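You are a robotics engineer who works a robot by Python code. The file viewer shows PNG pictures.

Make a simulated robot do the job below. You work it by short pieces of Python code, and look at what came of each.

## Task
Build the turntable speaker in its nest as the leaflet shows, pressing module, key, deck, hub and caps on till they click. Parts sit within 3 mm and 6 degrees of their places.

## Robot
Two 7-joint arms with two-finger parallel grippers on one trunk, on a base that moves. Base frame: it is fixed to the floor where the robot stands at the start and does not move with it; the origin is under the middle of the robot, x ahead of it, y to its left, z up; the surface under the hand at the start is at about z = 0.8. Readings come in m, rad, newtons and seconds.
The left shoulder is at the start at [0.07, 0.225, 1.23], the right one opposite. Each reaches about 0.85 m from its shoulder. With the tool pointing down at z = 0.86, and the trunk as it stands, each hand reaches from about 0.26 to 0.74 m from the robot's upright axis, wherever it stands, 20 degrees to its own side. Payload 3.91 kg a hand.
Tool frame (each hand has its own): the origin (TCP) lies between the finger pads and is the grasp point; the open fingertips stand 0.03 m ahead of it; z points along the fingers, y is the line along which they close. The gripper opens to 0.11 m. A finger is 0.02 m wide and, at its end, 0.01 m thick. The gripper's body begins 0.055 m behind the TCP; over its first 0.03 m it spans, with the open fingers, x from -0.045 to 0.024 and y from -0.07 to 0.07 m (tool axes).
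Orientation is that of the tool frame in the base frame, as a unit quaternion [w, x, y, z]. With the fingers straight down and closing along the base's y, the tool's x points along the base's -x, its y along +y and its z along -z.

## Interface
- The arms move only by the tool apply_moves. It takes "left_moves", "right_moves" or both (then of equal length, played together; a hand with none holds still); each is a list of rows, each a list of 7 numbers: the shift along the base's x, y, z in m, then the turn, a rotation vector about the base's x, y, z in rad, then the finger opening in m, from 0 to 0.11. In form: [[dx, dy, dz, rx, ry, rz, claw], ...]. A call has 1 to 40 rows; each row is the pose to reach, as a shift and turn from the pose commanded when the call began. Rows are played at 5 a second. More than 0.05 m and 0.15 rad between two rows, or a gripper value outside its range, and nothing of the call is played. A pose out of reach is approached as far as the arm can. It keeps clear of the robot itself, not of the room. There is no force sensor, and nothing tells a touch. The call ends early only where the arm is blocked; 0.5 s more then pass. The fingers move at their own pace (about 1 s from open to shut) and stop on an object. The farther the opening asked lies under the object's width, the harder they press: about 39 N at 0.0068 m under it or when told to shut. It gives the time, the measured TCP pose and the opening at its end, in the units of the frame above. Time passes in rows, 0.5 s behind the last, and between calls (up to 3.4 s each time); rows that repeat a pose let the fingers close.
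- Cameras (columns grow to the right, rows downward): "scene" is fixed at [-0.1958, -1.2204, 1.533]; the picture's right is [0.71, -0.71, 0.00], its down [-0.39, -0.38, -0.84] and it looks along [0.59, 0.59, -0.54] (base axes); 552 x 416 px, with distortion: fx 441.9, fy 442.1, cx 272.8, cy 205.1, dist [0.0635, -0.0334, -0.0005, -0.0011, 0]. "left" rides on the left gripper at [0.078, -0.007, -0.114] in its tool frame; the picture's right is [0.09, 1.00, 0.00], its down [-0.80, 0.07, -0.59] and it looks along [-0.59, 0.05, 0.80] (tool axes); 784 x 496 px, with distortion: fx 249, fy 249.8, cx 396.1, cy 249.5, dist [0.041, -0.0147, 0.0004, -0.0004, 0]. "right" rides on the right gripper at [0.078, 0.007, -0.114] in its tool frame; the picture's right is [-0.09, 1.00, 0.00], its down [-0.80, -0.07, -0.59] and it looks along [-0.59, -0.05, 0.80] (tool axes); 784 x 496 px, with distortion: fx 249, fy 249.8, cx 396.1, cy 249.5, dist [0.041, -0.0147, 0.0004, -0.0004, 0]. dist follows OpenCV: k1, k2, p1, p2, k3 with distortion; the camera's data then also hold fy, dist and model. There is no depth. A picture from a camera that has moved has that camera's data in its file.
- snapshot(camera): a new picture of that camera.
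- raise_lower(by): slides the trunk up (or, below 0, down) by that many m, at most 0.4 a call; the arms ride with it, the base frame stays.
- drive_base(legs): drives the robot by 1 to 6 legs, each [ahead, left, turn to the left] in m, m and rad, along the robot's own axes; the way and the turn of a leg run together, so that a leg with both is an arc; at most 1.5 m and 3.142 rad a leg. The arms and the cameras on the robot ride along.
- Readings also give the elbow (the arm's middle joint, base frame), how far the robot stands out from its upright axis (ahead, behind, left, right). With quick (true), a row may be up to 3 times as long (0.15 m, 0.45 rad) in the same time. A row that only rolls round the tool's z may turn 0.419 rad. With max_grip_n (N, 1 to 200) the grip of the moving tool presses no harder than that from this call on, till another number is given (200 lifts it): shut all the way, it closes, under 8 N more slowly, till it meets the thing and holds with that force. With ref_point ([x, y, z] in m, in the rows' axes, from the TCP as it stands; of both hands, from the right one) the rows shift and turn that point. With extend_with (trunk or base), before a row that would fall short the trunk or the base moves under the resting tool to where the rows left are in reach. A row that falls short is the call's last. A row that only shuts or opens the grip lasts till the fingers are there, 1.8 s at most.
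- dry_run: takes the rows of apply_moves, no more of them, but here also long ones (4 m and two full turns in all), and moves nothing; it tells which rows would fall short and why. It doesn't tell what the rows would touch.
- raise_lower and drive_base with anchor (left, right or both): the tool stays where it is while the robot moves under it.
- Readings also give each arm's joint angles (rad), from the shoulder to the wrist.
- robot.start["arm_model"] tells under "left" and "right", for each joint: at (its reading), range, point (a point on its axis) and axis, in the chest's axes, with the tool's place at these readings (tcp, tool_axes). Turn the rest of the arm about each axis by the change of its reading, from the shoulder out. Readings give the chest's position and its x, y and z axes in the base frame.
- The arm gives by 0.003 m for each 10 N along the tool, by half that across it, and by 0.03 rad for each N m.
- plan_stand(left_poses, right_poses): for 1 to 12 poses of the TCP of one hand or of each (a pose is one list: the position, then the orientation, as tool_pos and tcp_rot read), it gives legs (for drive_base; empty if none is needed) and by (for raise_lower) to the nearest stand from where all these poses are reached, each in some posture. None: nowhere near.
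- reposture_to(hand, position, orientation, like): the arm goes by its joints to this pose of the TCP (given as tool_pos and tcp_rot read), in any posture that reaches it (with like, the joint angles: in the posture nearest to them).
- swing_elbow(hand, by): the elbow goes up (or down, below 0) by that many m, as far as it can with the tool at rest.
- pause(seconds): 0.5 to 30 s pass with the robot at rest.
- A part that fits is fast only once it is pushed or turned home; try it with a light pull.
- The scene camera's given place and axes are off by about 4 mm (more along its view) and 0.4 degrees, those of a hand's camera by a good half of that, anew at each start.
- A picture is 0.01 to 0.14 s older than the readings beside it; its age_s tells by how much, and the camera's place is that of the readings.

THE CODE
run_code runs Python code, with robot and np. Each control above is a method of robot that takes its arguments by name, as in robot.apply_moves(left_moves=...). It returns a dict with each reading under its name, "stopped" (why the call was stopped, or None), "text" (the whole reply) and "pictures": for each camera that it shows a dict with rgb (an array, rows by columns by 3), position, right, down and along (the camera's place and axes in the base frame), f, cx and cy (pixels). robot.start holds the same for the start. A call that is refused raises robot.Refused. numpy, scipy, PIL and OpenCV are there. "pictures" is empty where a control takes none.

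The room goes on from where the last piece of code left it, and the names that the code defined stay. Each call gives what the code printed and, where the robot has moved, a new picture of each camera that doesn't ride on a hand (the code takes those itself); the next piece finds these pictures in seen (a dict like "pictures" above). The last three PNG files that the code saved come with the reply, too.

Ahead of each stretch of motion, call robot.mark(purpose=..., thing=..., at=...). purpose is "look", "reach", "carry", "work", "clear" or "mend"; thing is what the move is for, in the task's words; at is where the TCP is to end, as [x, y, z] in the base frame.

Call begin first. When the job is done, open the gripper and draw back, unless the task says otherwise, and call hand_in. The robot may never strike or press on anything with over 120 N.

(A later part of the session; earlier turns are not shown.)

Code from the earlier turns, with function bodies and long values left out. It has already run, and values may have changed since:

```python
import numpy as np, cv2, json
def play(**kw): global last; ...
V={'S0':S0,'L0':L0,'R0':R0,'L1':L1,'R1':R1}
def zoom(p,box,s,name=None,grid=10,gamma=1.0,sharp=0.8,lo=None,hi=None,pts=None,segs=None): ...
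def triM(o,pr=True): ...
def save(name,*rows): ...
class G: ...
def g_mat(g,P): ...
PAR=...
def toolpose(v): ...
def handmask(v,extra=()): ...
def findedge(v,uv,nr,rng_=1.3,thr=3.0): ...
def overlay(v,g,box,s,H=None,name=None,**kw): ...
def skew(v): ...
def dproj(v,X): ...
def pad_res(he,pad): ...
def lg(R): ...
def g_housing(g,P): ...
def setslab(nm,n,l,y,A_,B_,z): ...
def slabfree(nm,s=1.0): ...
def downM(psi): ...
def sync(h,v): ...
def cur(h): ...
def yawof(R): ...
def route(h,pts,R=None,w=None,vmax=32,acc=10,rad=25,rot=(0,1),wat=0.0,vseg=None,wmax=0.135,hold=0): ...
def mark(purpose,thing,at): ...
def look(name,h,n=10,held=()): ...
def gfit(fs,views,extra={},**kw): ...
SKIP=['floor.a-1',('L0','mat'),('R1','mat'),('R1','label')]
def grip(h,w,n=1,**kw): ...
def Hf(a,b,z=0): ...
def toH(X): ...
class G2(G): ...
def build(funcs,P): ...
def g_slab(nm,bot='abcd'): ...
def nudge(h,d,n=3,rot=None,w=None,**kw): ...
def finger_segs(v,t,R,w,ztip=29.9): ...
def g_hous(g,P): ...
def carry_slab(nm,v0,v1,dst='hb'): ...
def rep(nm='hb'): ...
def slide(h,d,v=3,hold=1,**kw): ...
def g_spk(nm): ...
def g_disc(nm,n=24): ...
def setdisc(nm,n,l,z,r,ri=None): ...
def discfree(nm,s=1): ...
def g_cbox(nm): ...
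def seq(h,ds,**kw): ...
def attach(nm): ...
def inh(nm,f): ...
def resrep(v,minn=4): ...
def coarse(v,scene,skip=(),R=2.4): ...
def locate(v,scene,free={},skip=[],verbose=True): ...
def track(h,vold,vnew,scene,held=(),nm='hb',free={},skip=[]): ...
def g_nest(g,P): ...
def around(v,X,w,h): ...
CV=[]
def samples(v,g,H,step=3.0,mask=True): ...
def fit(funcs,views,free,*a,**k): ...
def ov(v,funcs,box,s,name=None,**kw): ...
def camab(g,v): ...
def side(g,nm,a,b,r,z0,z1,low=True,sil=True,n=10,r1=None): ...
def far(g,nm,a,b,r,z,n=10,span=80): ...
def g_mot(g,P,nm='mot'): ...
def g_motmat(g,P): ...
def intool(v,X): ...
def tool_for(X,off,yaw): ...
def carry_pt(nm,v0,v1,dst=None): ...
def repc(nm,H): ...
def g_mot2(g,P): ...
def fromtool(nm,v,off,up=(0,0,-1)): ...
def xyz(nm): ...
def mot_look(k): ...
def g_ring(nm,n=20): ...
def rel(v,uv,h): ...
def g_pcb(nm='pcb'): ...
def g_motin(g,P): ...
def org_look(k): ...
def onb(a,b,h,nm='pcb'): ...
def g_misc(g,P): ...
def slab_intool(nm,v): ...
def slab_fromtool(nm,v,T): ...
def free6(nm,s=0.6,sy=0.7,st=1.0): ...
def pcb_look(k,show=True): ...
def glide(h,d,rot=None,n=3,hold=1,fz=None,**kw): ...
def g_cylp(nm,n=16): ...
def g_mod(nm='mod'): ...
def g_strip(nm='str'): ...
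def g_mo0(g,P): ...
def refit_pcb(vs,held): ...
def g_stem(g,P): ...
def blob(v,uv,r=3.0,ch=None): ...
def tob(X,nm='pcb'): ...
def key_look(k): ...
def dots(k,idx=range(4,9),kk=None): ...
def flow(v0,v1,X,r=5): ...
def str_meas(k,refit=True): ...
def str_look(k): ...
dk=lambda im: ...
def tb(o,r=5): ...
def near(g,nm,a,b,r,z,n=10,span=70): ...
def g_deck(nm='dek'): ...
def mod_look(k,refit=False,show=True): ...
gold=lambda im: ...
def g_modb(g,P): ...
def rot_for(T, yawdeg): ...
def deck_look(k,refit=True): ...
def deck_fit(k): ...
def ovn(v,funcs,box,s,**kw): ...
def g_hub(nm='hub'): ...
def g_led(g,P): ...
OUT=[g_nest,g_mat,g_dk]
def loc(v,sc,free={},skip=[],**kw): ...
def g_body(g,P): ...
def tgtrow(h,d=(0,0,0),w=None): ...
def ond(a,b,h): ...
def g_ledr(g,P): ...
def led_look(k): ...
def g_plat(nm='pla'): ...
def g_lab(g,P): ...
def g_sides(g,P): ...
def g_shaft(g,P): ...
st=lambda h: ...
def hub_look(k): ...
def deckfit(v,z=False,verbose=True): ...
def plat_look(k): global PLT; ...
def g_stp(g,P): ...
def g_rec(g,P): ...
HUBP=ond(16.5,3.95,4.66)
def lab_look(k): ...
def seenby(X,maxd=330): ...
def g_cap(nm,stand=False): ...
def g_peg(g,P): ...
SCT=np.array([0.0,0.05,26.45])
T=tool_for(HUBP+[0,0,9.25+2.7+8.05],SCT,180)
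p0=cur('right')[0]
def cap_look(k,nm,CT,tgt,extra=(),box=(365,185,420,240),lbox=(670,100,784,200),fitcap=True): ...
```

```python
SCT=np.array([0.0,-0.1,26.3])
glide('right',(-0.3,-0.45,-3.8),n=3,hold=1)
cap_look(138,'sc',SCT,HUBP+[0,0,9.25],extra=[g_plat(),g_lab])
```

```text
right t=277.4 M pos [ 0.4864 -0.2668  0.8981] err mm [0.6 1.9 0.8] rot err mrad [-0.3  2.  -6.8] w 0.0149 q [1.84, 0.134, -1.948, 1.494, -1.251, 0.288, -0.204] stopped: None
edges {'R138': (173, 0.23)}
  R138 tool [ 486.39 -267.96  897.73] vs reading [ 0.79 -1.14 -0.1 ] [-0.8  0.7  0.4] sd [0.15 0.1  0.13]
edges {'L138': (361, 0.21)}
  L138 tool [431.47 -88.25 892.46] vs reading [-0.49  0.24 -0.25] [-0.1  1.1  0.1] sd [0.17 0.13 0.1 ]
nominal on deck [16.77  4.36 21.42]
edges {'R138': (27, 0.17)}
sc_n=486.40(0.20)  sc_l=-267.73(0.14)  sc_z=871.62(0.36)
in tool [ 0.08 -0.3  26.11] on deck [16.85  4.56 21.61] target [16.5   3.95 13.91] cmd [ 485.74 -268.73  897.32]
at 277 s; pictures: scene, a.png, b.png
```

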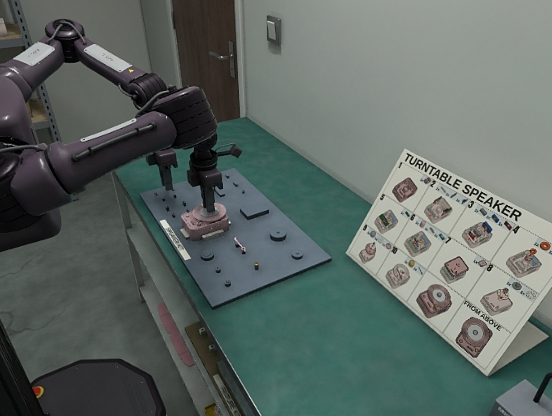

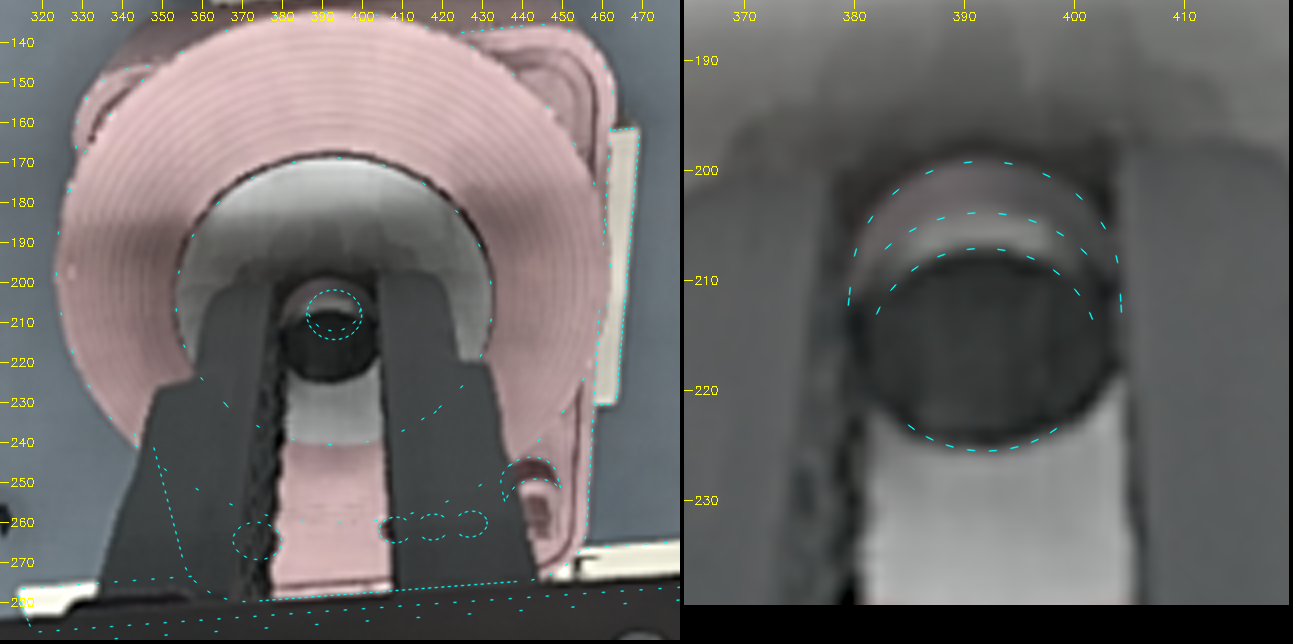

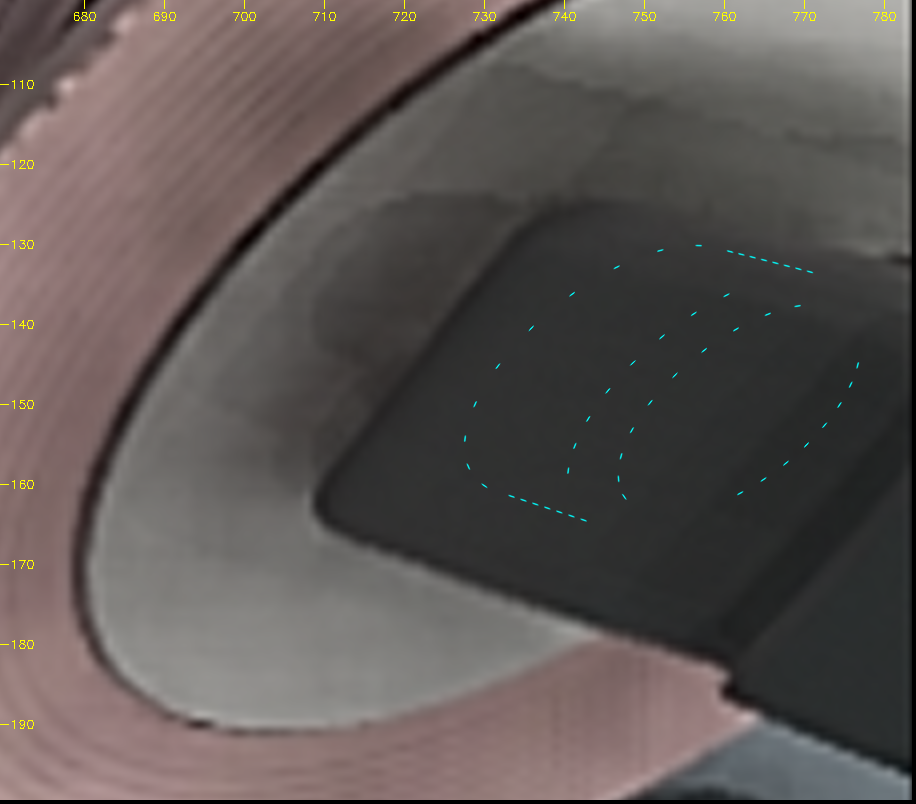

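```python
glide('right',(-0.1,-0.1,-3.8),n=3,hold=1)
cap_look(139,'sc',SCT,HUBP+[0,0,9.25],extra=[g_plat(),g_lab])
```

```text
right t=278.4 M pos [ 0.4857 -0.2687  0.8952] err mm [0.1 0.1 1.7] rot err mrad [-0.3  2.  -6.8] w 0.0149 q [1.834, 0.136, -1.951, 1.492, -1.248, 0.284, -0.204] stopped: None
edges {'R139': (174, 0.24)}
  R139 tool [ 486.3  -268.57  894.77] vs reading [ 0.36 -0.68 -0.59] [-1.9 -0.4  0.3] sd [0.15 0.1  0.13]
edges {'L139': (362, 0.24)}
  L139 tool [431.31 -88.2  892.35] vs reading [-0.61  0.3  -0.41] [-0.7  0.5  0.4] sd [0.18 0.13 0.1 ]
nominal on deck [16.7   3.75 18.45]
edges {'R139': (27, 0.26)}
sc_n=486.31(0.20)  sc_l=-268.37(0.14)  sc_z=868.63(0.37)
in tool [ 0.06 -0.26 26.14] on deck [16.77  3.91 18.61] target [16.5   3.95 13.91] cmd [ 485.64 -268.83  893.52]
at 278 s; pictures: scene, a.png, b.png
```

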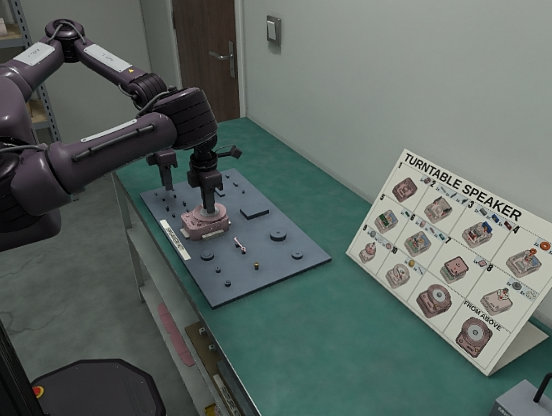

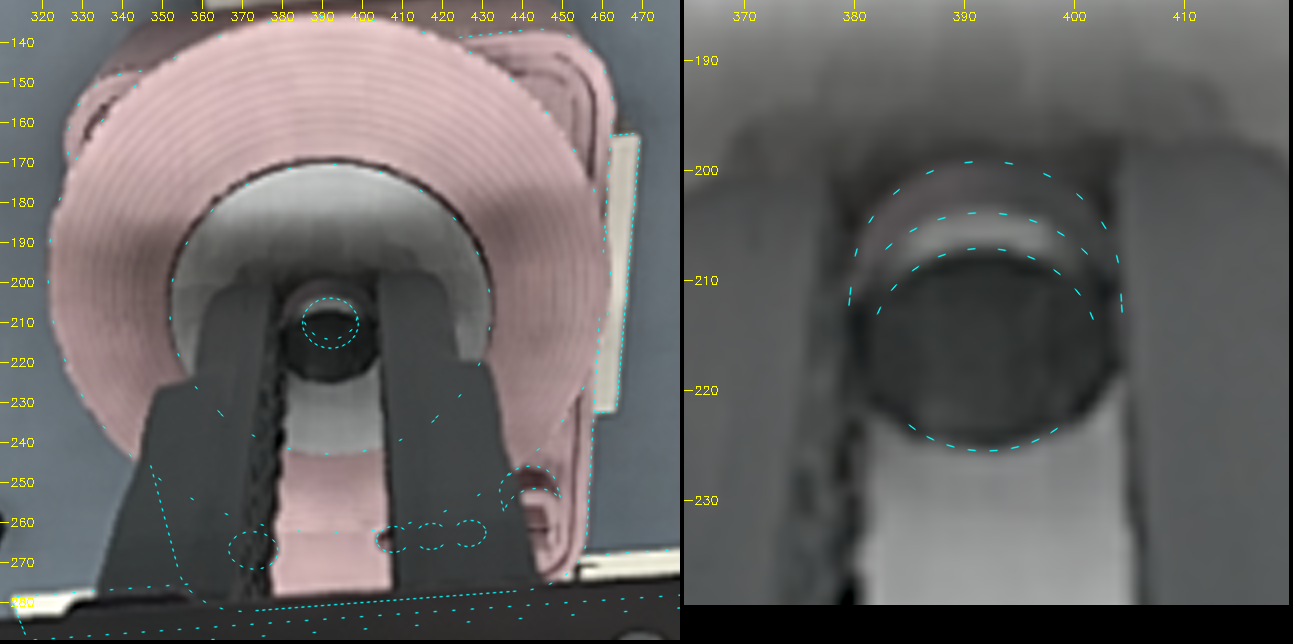

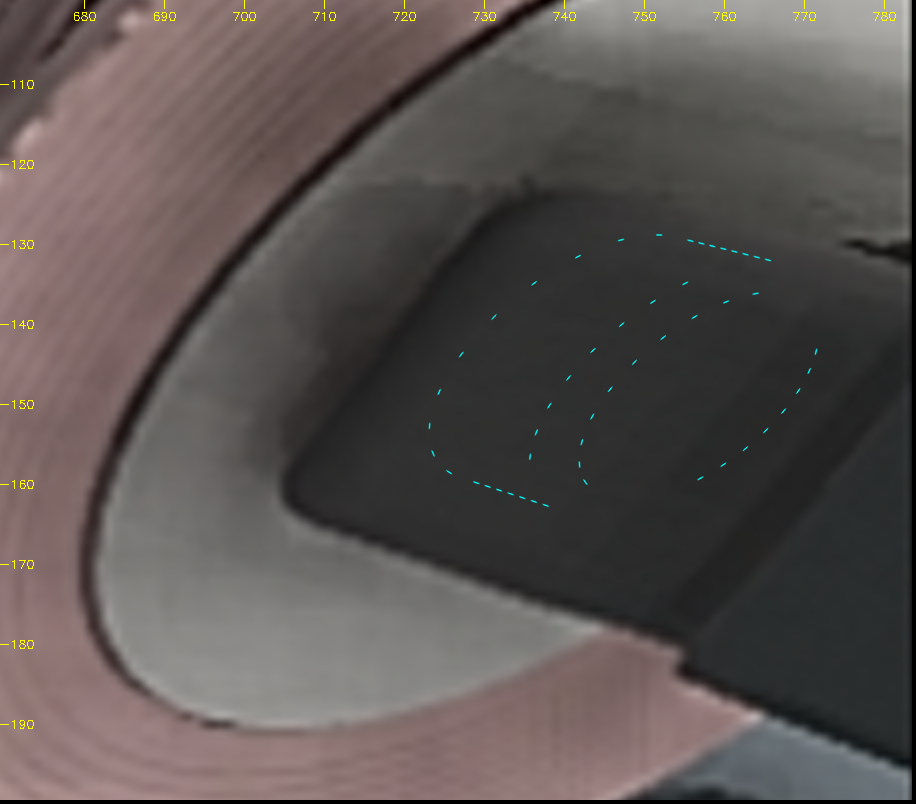

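```python
mark('work','silver cap',(486.2,-268.5,893.7))
seq('right',[(0,0,-1.6),(0.1,0,-3.2),(0.1,0,-4.8),(0.1,0,-4.8)])
cap_look(140,'sc',SCT,HUBP+[0,0,9.25],extra=[g_plat(),g_lab])
```

```text
right t=279.3 M pos [ 0.4851 -0.2681  0.8937] err mm [-0.6  0.8  5. ] rot err mrad [ 0.  -0.  -6.8] w 0.0149 q [1.831, 0.136, -1.951, 1.492, -1.244, 0.279, -0.204] stopped: None
edges {'R140': (175, 0.19)}
  R140 tool [ 485.79 -268.25  893.29] vs reading [ 0.63 -0.27  0.2 ] [-0.9 -0.1  0.5] sd [0.15 0.1  0.13]
edges {'L140': (355, 0.23)}
  L140 tool [431.04 -88.34 892.51] vs reading [-0.58  0.19 -0.25] [-0.   0.3  0.2] sd [0.18 0.13 0.1 ]
nominal on deck [16.24  4.12 16.98]
edges {'R140': (27, 0.28)}
sc_n=485.81(0.20)  sc_l=-268.00(0.14)  sc_z=867.11(0.36)
in tool [ 0.03 -0.27 26.18] on deck [16.26  4.28 17.1 ] target [16.5   3.95 13.91] cmd [ 485.74 -268.83  888.72]
at 280 s; pictures: scene, a.png, b.png
```

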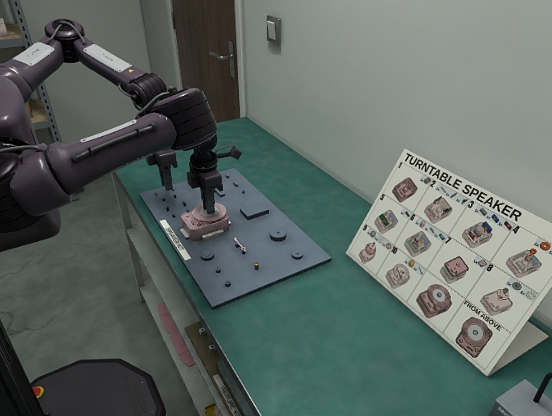

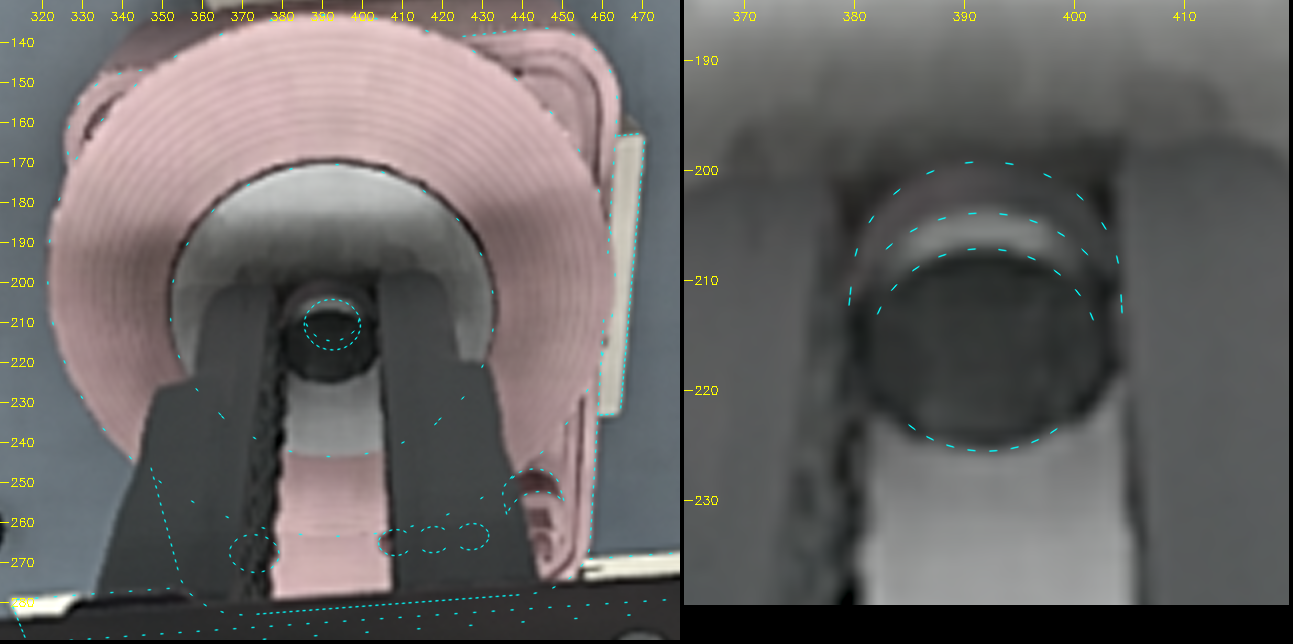

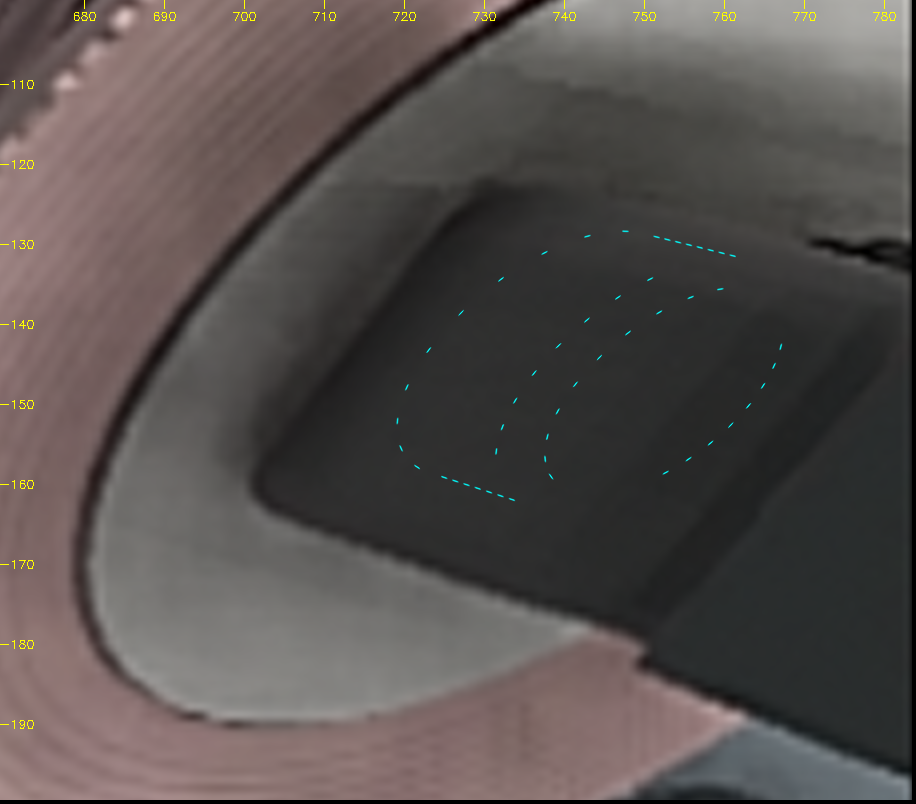

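```python
seq('right',[(0,0.1,2.6),(0.1,0.3,5.0),(0.1,0.4,6.4),(0.1,0.4,7.2),(0.1,0.4,7.2)])
PL1={k:PAR[k] for k in PAR if k.startswith(('pla_','lab_','dek_'))}
look('R141','right',held=[(-8.5,8.5,-8.5,8.5,25,35)]); look('L141','left')
loc('R141',[g_nest,g_mat]); loc('L141',[g_nest,g_mat]); V['R141']['held']=()
CV[:]=['R141','L141']; PAR['pla_z']+=2; PAR['lab_z']+=2
fit([g_plat(),g_lab],['R141','L141'],{'pla_n':1.5,'pla_l':1.5,'pla_z':3,'pla_ta':2,'pla_tb':2,'lab_n':1.5,'lab_l':1.5,'lab_z':3,'lab_ta':2,'lab_tb':2},pose_free=[],skip=['pla_rec','pla_hole','lab_i'],rngs=(3,2,1.3,1))
print('tool',toolpose('R141')[0],'platter rise',PAR['pla_z']-PL1['pla_z'],'label rise',PAR['lab_z']-PL1['lab_z'])
save('a.png',[zoom(V[v],(310,130,480,290),4,gamma=0.9) for v in ('R140','R141')])
save('b.png',[zoom(V[v],(610,20,784,250),4,gamma=0.9) for v in ('L140','L141')])
PAR.update(PL1)
```

```text
right t=280.7 M pos [ 0.4849 -0.2674  0.8954] err mm [-1.   1.  -0.5] rot err mrad [-0.3  2.  -6.8] w 0.0149 q [1.848, 0.129, -1.969, 1.499, -1.23, 0.297, -0.194] stopped: None
edges {'R141': (102, 0.15)}
  R141 tool [ 485.76 -268.26  895.19] vs reading [ 1.09 -0.91 -0.04] [-1.4  0.1  0.3] sd [0.21 0.14 0.14]
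edges {'L141': (233, 0.21)}
  L141 tool [431.63 -88.31 892.55] vs reading [-0.43  0.24 -0.17] [-0.7  0.4 -0.9] sd [0.23 0.19 0.12]
edges {'R141': (41, 0.31), 'L141': (36, 0.17)}
pla_n=486.05(0.07)  pla_l=-268.51(0.06)  pla_z=860.01(0.14)  pla_ta=0.42(0.20)  pla_tb=-0.22(0.18)  lab_n=485.87(0.10)  lab_l=-268.56(0.11)  lab_z=861.31(0.22)  lab_ta=1.05(0.43)  lab_tb=-0.66(0.60)
tool [ 485.76057037 -268.25786121  895.19446613] platter rise 1.736219751044814 label rise 1.845928389933647
at 281 s; pictures: scene, a.png, b.png
```

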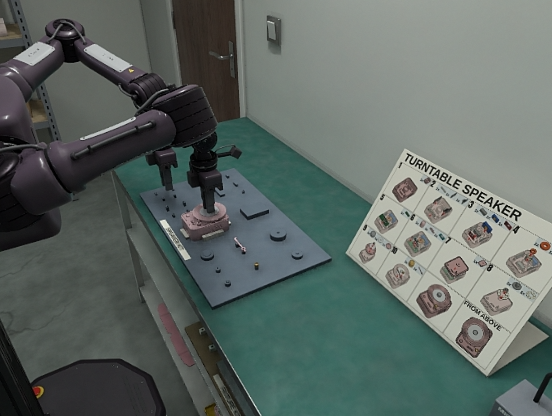

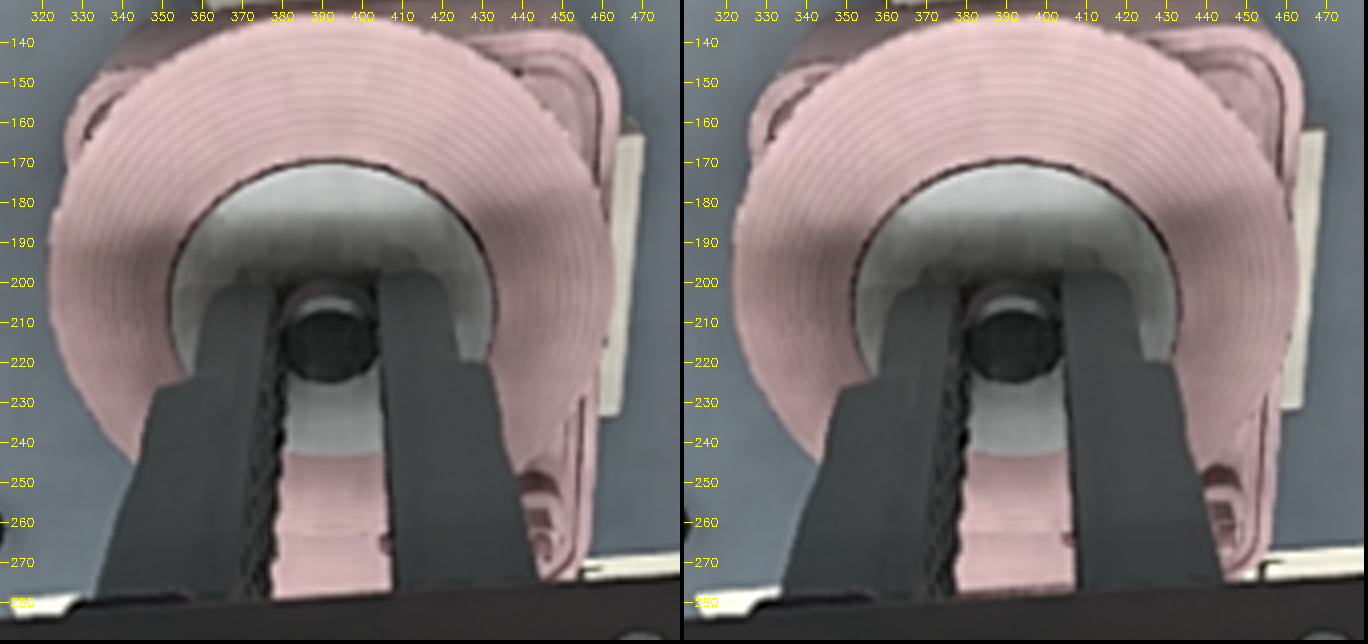

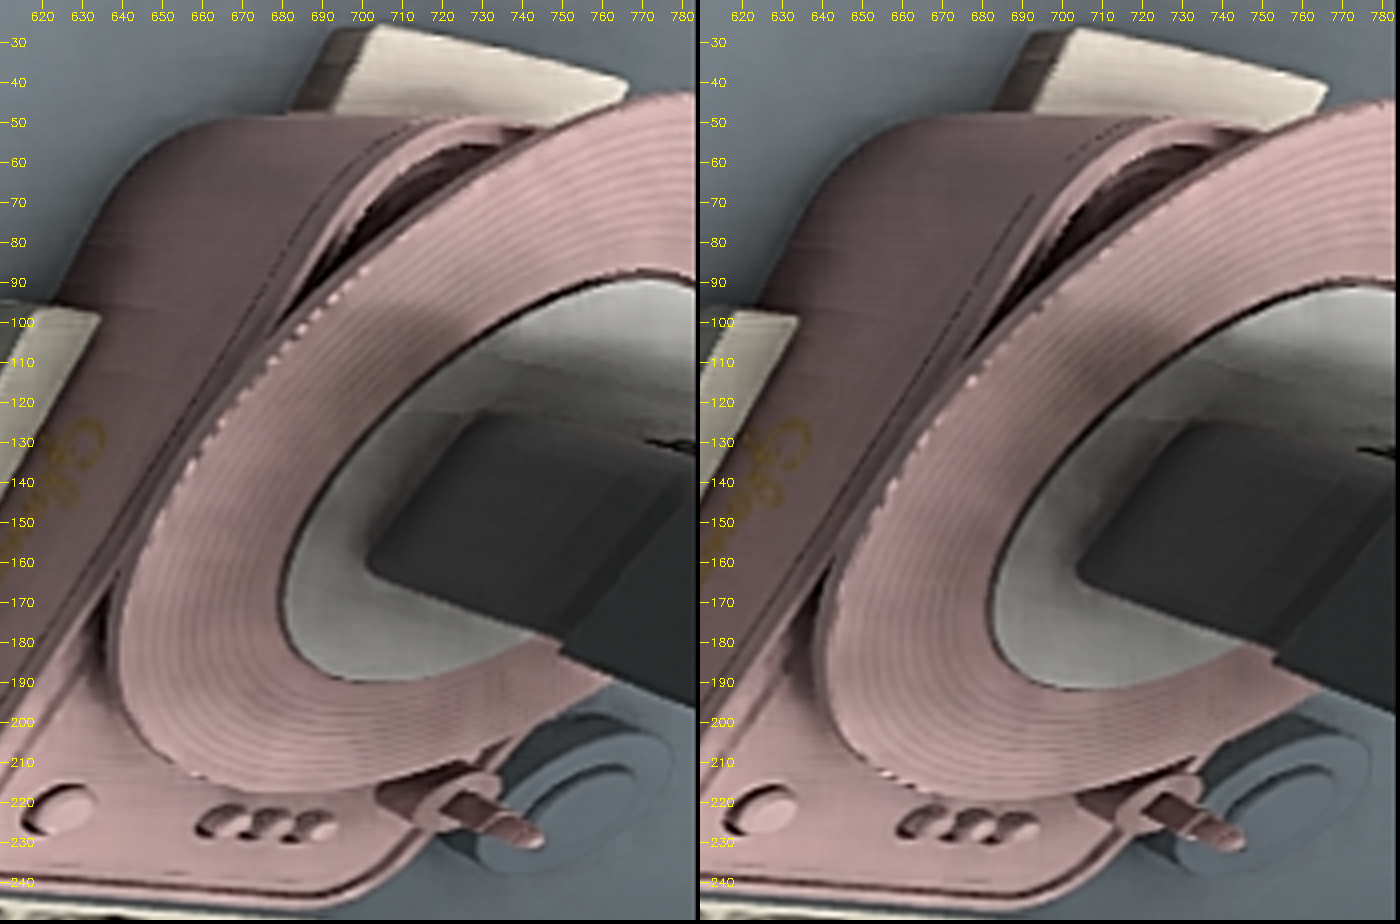

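```python
mark('clear','silver cap',(485.9,-268.4,906))
seq('right',[(0.1,0,-1.4),(0.2,0,-2.6),(0.2,0,-2.6)])
grip('right',26)
look('R142','right'); loc('R142',[g_nest,g_mat]); look('L142','left'); loc('L142',[g_nest,g_mat])
CV[:]=['R142','L142']
fit(OUT+[g_plat(),g_lab],['R142','L142'],{'dek_n':1.5,'dek_l':1.5,'dek_y':1,'pla_n':1.5,'pla_l':1.5,'pla_z':1,'lab_n':1.5,'lab_l':1.5,'lab_z':1},skip=SKIP+['pla_rec','pla_hole','lab_i'],rngs=(2,1.3,1,0.9))
print(np.round(tob(xyz('pla'),'dek'),2),np.round(tob(xyz('lab'),'dek'),2))
X=np.array((508,-405,822.))
print([s for s in seenby(X,260) if s[0][0]=='R'][-40:])
save('a.png',[zoom(V['R135'],(55,25,225,95),9,gamma=0.9)])
save('b.png',[zoom(V['R108'],around('R108',X,170,90),9,gamma=0.9)])
save('c.png',[zoom(V['R142'],around('R142',X,170,110),9,gamma=0.9)])
```

```text
right t=281.4 M pos [ 0.4849 -0.2676  0.8929] err mm [-1.1  0.8 -0.4] rot err mrad [-0.3  2.  -6.8] w 0.0149 q [1.845, 0.129, -1.97, 1.496, -1.227, 0.295, -0.197] stopped: None
right t=282.2 M pos [ 0.4847 -0.2672  0.8931] err mm [-1.4  1.3 -0.2] rot err mrad [-2.2  1.7 -6.8] w 0.026 q [1.845, 0.127, -1.97, 1.494, -1.229, 0.297, -0.197] stopped: None
edges {'R142': (101, 0.15)}
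  R142 tool [ 486.33 -268.26  894.01] vs reading [ 1.23 -1.09  0.34] [ 0.  -0.2  0.4] sd [0.21 0.13 0.14]
edges {'L142': (235, 0.19)}
  L142 tool [431.49 -88.31 892.55] vs reading [-0.43  0.23 -0.17] [ 0.1  0.  -0.8] sd [0.23 0.19 0.12]
edges {'R142': (177, 0.19), 'L142': (355, 0.2)}
dek_n=470.37(0.07)  dek_l=-272.25(0.08)  dek_y=-0.25(0.08)  pla_n=486.80(0.08)  pla_l=-268.39(0.09)  pla_z=858.34(0.11)  lab_n=486.54(0.09)  lab_l=-268.29(0.15)  lab_z=859.71(0.15)
  R142 tool [ 486.37 -268.19  893.96] vs reading [ 1.28 -1.03  0.29] [-0.1 -0.1 -0.1] sd [0.17 0.12 0.13]
  L142 tool [431.43 -88.27 892.54] vs reading [-0.49  0.27 -0.17] [-0.1  0.  -0.5] sd [0.21 0.15 0.11]
[16.41  3.93  8.33] [16.16  4.03  9.7 ]
[('R90', 191, 290, 72, 70, -91), ('R91', 191, 291, 71, 71, -92), ('R92', 191, 290, 73, 70, -91), ('R93', 191, 290, 73, 70, -91), ('R94', 191, 290, 73, 70, -91), ('R97', 191, 290, 72, 70, -91), ('R98', 191, 290, 73, 70, -91), ('R99', 191, 290, 72, 70, -91), ('R100', 191, 290, 73, 70, -91), ('R101', 191, 290, 72, 70, -91), ('R102', 191, 290, 72, 71, -91), ('R103', 191, 290, 72, 70, -91), ('R104', 191, 290, 71, 70, -91), ('R105', 191, 290, 73, 70, -91), ('R106', 191, 290, 72, 70, -91), ('R107', 140, 416, 39, 85, 123), ('R108', 141, 414, 33, 84, 132), ('R109', 140, 415, 33, 84, 129), ('R110', 225, 596, 143, 51, 66), ('R111', 223, 596, 143, 51, 66), ('R112', 223, 596, 144, 51, 66), ('R113', 222, 598, 143, 51, 66), ('R114', 221, 598, 144, 51, 66), ('R123', 233, 587, 137, 53, 67), ('R124', 230, 585, 139, 53, 66), ('R125', 227, 591, 141, 52, 66), ('R126', 225, 594, 142, 51, 66), ('R127', 223, 596, 142, 51, 67), ('R131', 233, 585, 134, 53, 67), ('R132', 231, 589, 137, 52, 67), ('R133', 227, 590, 138, 52, 67), ('R134', 228, 590, 138, 52, 67), ('R135', 180, 148, 63, 52, -93), ('R136',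 180, 149, 65, 52, -94), ('R137', 236, 584, 135, 53, 67), ('R138', 233, 586, 136, 53, 66), ('R139', 230, 588, 137, 53, 66), ('R140', 229, 590, 137, 52, 67), ('R141', 231, 588, 136, 53, 67), ('R142', 230, 589, 137, 52, 66)]
at 282 s; pictures: scene, a.png, b.png, c.png
```

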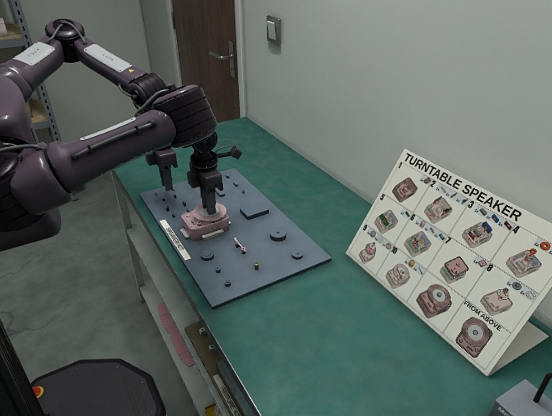

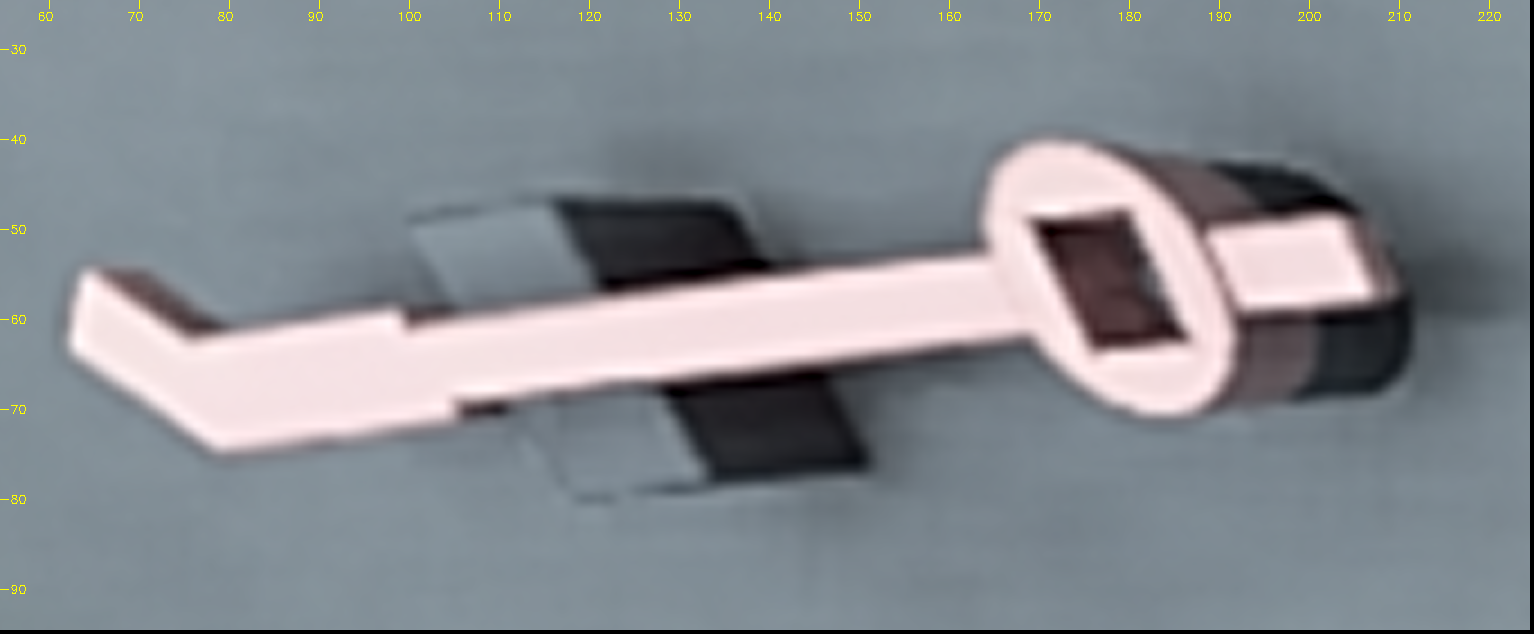

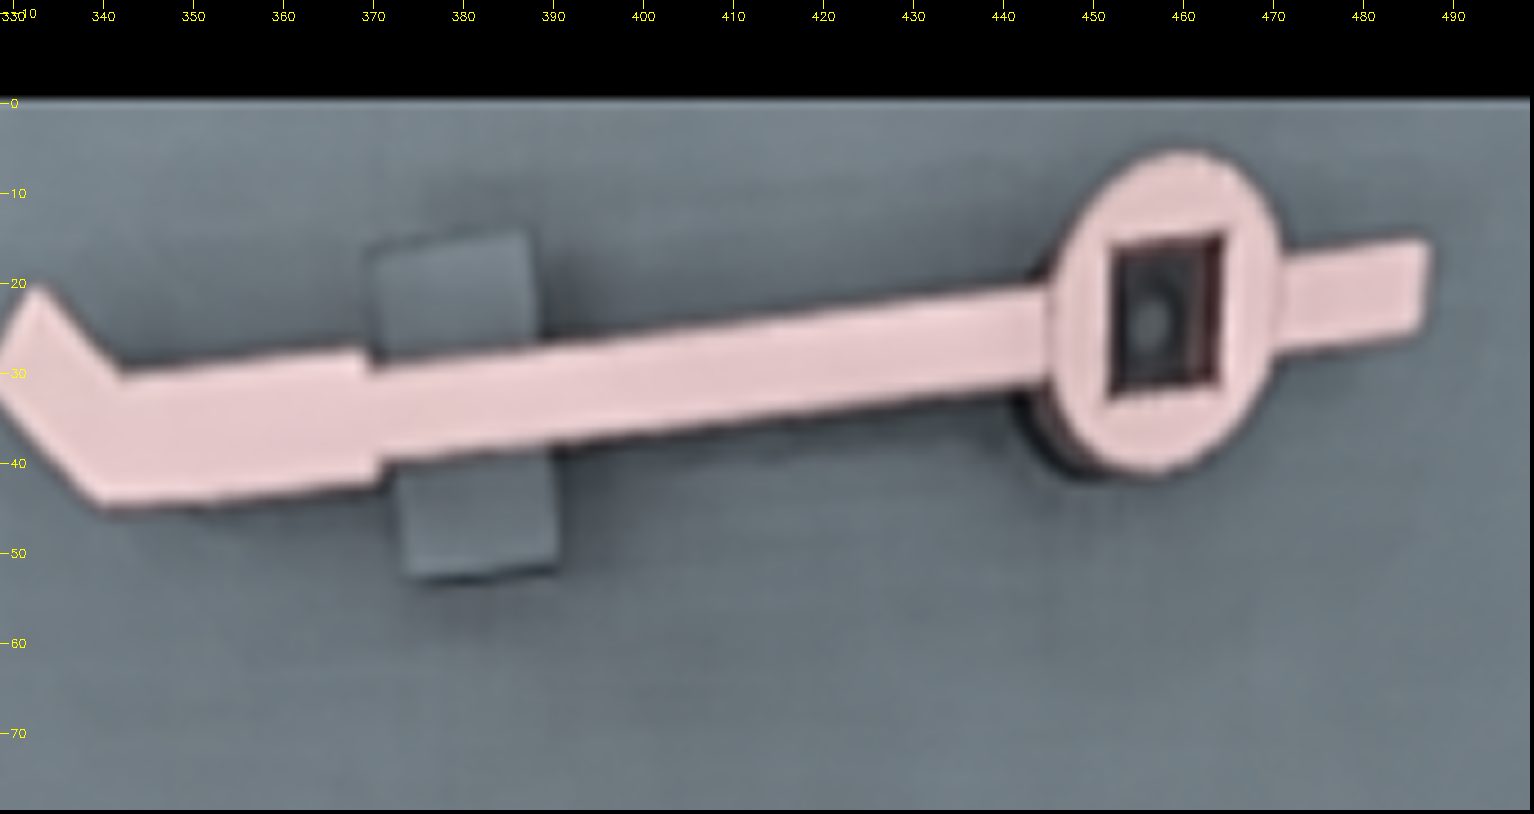

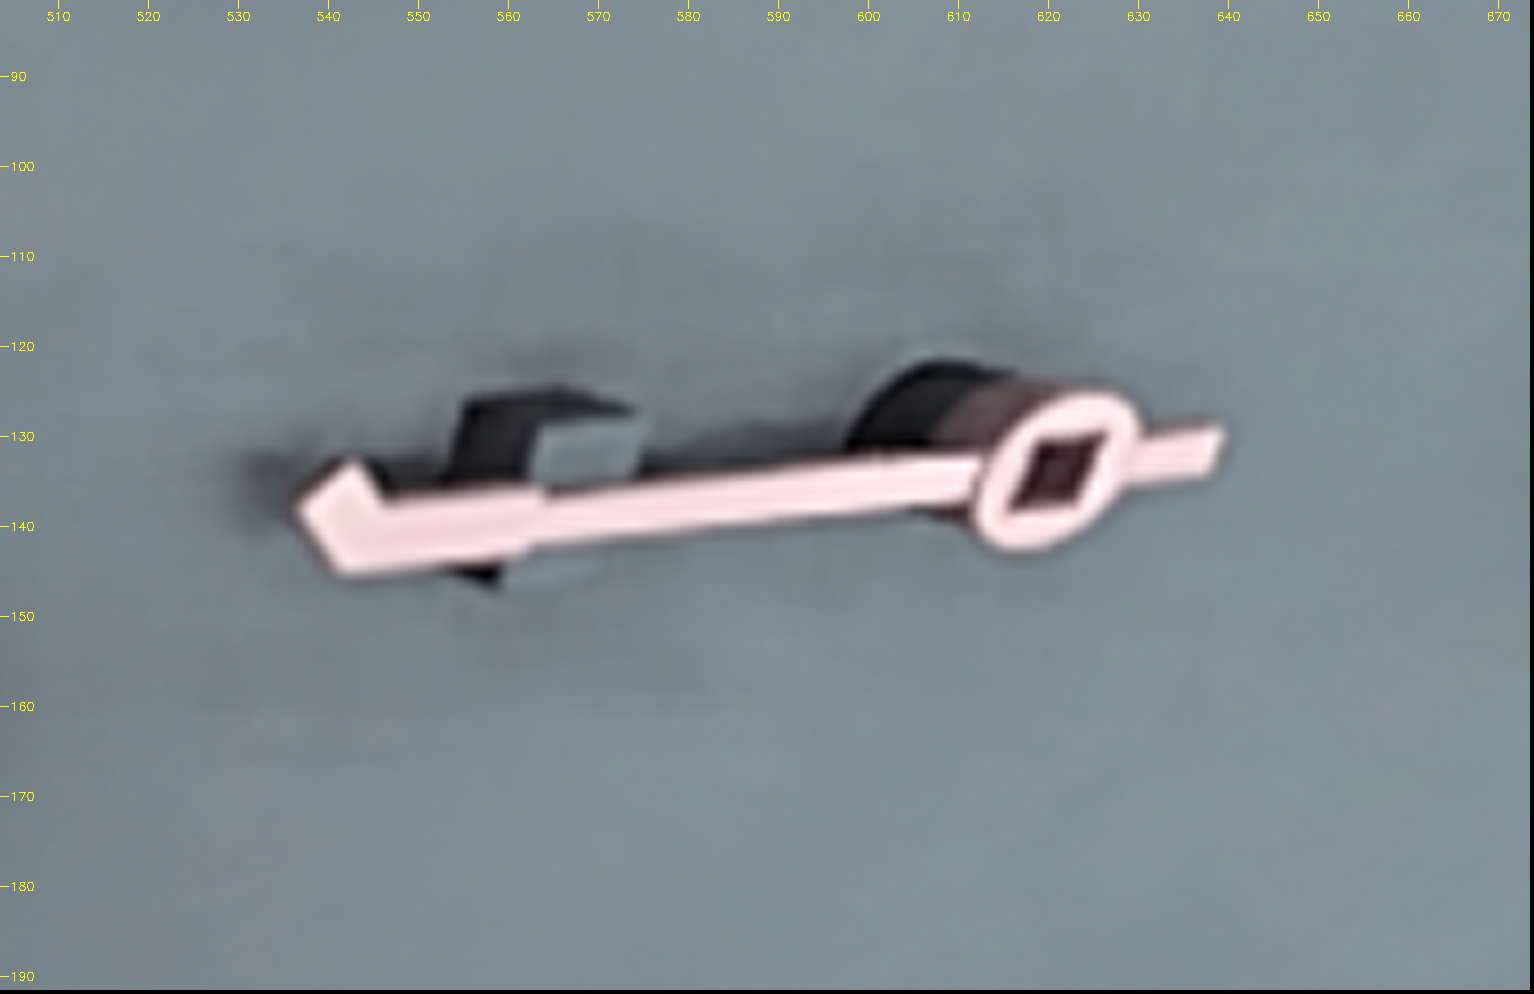

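```python
F={'sq':{'R135':(177.9,55.6),'R108':(458.1,23.6),'R142':(620.9,133.8)},
'tail1':{'R135':(203.4,48.4),'R108':(487.4,14.9),'R142':(639.7,128.8)},
'tail2':{'R135':(207.3,57.6),'R108':(486.3,25.2),'R142':(637.7,134.2)},
'tip1':{'R135':(63.9,54.5),'R108':(332.6,20.4),'R142':(542.6,132.6)},
'tip2':{'R135':(62.1,63.4),'R142':(536.5,138.2)},
'cor':{'R135':(78.7,75.1),'R108':(339.6,44.9),'R142':(541.5,145.3)},
'inn':{'R135':(75.4,62.1),'R108':(342.1,30.5),'R142':(546.1,137.3)},
'st1':{'R135':(98.6,58.7),'R108':(369.1,27.4),'R142':(563.5,135.7)},
'st2':{'R135':(105.6,71.4),'R108':(370.7,42.4),'R142':(562.2,142.8)},
'q1':{'R135':(168.7,48.4),'R108':(451.8,15.5)},'q2':{'R135':(180.2,47.6),'R108':(464.9,14.1)},'q3':{'R135':(186.7,62.6),'R108':(464.3,31.6)},'q4':{'R135':(175.8,63.7),'R108':(451.5,33.2)},
'blk1':{'R135':(100,48.5),'R108':(369.3,16)},'blk2':{'R135':(116,46.5),'R108':(387.3,14)},'blk3':{'R135':(133.3,78),'R108':(390.8,51.5)},'blk4':{'R135':(118,80),'R108':(373.5,53)}}
FX={}
for k,o in F.items():
    print(k,end=' '); FX[k]=triM(o)
print([s for s in seenby(np.array((508,-405,822.)),330) if s[4]<45])
```

```text
sq [ 509.2 -422.4  825.8] {'R135': [0.4, 0.5], 'R108': [-0.4, -0.3], 'R142': [0.3, -0.1]}
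tail1 [ 510.8 -434.1  824.8] {'R135': [0.4, 0.4], 'R108': [-0.5, -0.4], 'R142': [0.3, 0.0]}
tail2 [ 507.6 -434.1  825. ] {'R135': [0.2, 0.4], 'R108': [-0.3, -0.2], 'R142': [0.2, -0.1]}
tip1 [ 515.  -371.9  824.5] {'R135': [0.6, 0.2], 'R108': [-0.6, -0.4], 'R142': [0.2, 0.1]}
tip2 [ 512.1 -368.5  824.7] {'R135': [0.1, 0.2], 'R142': [0.1, -0.1]}
cor [ 507.1 -373.   824.9] {'R135': [0.3, 0.0], 'R108': [-0.4, 0.2], 'R142': [0.3, -0.1]}
inn [ 511.8 -375.   824.5] {'R135': [0.7, 0.3], 'R108': [-0.7, -0.6], 'R142': [0.2, 0.1]}
st1 [ 511.6 -386.3  824.4] {'R135': [0.7, 0.5], 'R108': [-0.6, -0.4], 'R142': [0.3, -0.1]}
st2 [ 507.  -386.3  824.9] {'R135': [0.4, 0.2], 'R108': [-0.3, -0.7], 'R142': [-0.0, 0.3]}
q1 [ 511.9 -420.   825.8] {'R135': [0.3, 0.5], 'R108': [0.0, -0.6]}
q2 [ 511.8 -425.1  826. ] {'R135': [0.2, 0.4], 'R108': [0.0, -0.5]}
q3 [ 506.6 -425.1  826.4] {'R135': [0.2, 0.5], 'R108': [0.0, -0.6]}
q4 [ 506.6 -420.   826.1] {'R135': [0.3, 0.5], 'R108': [0.0, -0.6]}
blk1 [ 515.3 -386.9  821.7] {'R135': [0.2, 0.4], 'R108': [-0.1, -0.4]}
blk2 [ 515.2 -394.4  821.5] {'R135': [0.2, 0.3], 'R108': [-0.0, -0.4]}
blk3 [ 503.4 -394.5  822. ] {'R135': [0.3, 0.6], 'R108': [-0.1, -0.7]}
blk4 [ 503.5 -386.9  822. ] {'R135': [0.2, 0.2], 'R108': [-0.0, -0.3]}
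[('L17', 250, 636, 170, 44, 74), ('L18', 252, 640, 170, 44, 74), ('L19', 244, 651, 175, 42, 74), ('L20', 244, 652, 175, 42, 74), ('L37', 220, 585, 218, 44, 61), ('L49', 249, 540, 258, 42, 77), ('L50', 249, 539, 260, 42, 77), ('L51', 244, 542, 264, 41, 77)]
at 282 s; pictures: none, as the robot has not moved
```

```python
PAR.update({'ton_n':509.2,'ton_l':-422.5,'ton_z':826.0,'ton_y':90.0,'ton_ta':0,'ton_tb':0,'tn_r':5.6,'tn_H':5.3,'tn_q':2.6,'tn_w':1.6,'tn_d':1.3,'tn_t':3.0,'tn_tail':11.7,'tn_h0':36.1,'tn_hw':2.3,'tn_qy':0.0,
 'tn_ca':49.5,'tn_ia':47.5,'tn_t1a':50.6,'tn_t1b':-5.8,'tn_t2a':54.0,'tn_t2b':-2.9})
def facing(g,nm,p,q,nrm,z):
    for v in CV:
        c=camab(g,v)
        if (c-np.array(p))@np.array(nrm)>0: g.line(nm+'@'+v,(p[0],p[1],z),(q[0],q[1],z))
def g_ton(g,P):
    z=P['ton_z']; g.frame(P['ton_n'],P['ton_l'],P['ton_y'],P['ton_ta'],P['ton_tb'],z); r=P['tn_r']; w=P['tn_w']; zt=z-P['tn_d']; zb=zt-P['tn_t']; hw=P['tn_hw']; h0=P['tn_h0']
    g.arc('ton_ring',0,0,z,r,22,158,9); g.arc('ton_ring',0,0,z,r,202,338,9)
    side(g,'ton_rs',0,0,r,z-P['tn_H'],z,n=10)
    q=P['tn_q']; c,s=np.cos(np.radians(P['tn_qy'])),np.sin(np.radians(P['tn_qy'])); Q=[(q*(c*a-s*b),q*(s*a+c*b),z) for a,b in ((1,1),(-1,1),(-1,-1),(1,-1))]
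    for i in range(4):
        A,B=np.array(Q[i]),np.array(Q[(i+1)%4]); g.line('ton_sq',tuple(A*0.85+B*0.15),tuple(A*0.15+B*0.85))
    for sg in (1,-1):
        g.line('ton_sh',(r+1.5,sg*w,zt),(h0-1,sg*w,zt)); g.line('ton_tl',(-r-1.2,sg*w,zt),(-P['tn_tail']+0.5,sg*w,zt))
        facing(g,'ton_shb',(r+2,sg*w),(25,sg*w),(0,sg),zb)
    g.line('ton_te',(-P['tn_tail'],-w+0.3,zt),(-P['tn_tail'],w-0.3,zt))
    pl=[(h0,hw),(P['tn_ca'],hw),(P['tn_t2a'],P['tn_t2b']),(P['tn_t1a'],P['tn_t1b']),(P['tn_ia'],-hw),(h0,-hw)]
    for i in range(5):
        A,B=np.array(pl[i]+(zt,)),np.array(pl[i+1]+(zt,)); g.line('ton_hd',tuple(A*0.88+B*0.12),tuple(A*0.12+B*0.88))
    g.sol.append(('ton',g.circ(0,0,r-0.2,z-0.3),None)); g.sol.append(('ton_s',[g.T(a,b,zt-0.3) for a,b in ((-P['tn_tail'],-w),(h0+12,-w),(h0+12,w),(-P['tn_tail'],w))],None))
vs=['R135','R136','R108','R107','R142','R106','R126','L37','L19','L51']
fr={k:0.6 for k in ('ton_n','ton_l','ton_z','ton_y','tn_r','tn_H','tn_q','tn_w','tn_d','tn_t','tn_tail','tn_hw','tn_ca','tn_ia','tn_t1a','tn_t1b','tn_t2a','tn_t2b','ton_ta')}; fr['tn_qy']=3
fit([g_nest,g_mat,g_ton],vs,fr,skip=SKIP,rngs=(1.5,1.2,1,0.9),occl=False,thr=4)
X=np.array((509,-402,823.))
ims=[]
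for v in ['R135','R108']:
    CV[:]=[v]; ims.append(ovn(v,[g_ton],around(v,X,190,70),8,gamma=0.9))
save('a.png',[ims[0]]); save('b.png',[ims[1]])
ims=[]
for v in ['L37','L19','L51']:
    CV[:]=[v]; ims.append(ovn(v,[g_ton],around(v,X,100,60),5,gamma=0.9))
save('c.png',ims)
```

```text
edges {'R135': (299, 0.22), 'R136': (292, 0.2), 'R108': (268, 0.18), 'R107': (274, 0.17), 'R142': (193, 0.18), 'R106': (307, 0.16), 'R126': (171, 0.17), 'L37': (135, 0.2), 'L19': (198, 0.22), 'L51': (191, 0.2)}
ton_n=509.18(0.04)  ton_l=-422.50(0.04)  ton_z=825.63(0.06)  ton_y=89.79(0.03)  tn_r=5.18(0.01)  tn_H=6.85(0.08)  tn_q=2.51(0.02)  tn_w=1.57(0.01)  tn_d=1.02(0.07)  tn_t=0.73(0.19)  tn_tail=11.74(0.06)  tn_hw=2.26(0.02)  tn_ca=49.39(0.16)  tn_ia=47.36(0.18)  tn_t1a=50.55(0.14)  tn_t1b=-5.70(0.13)  tn_t2a=53.85(0.13)  tn_t2b=-2.72(0.13)  ton_ta=-0.12(0.10)  tn_qy=0.25(1.33)
at 282 s; pictures: a.png, b.png, c.png
```

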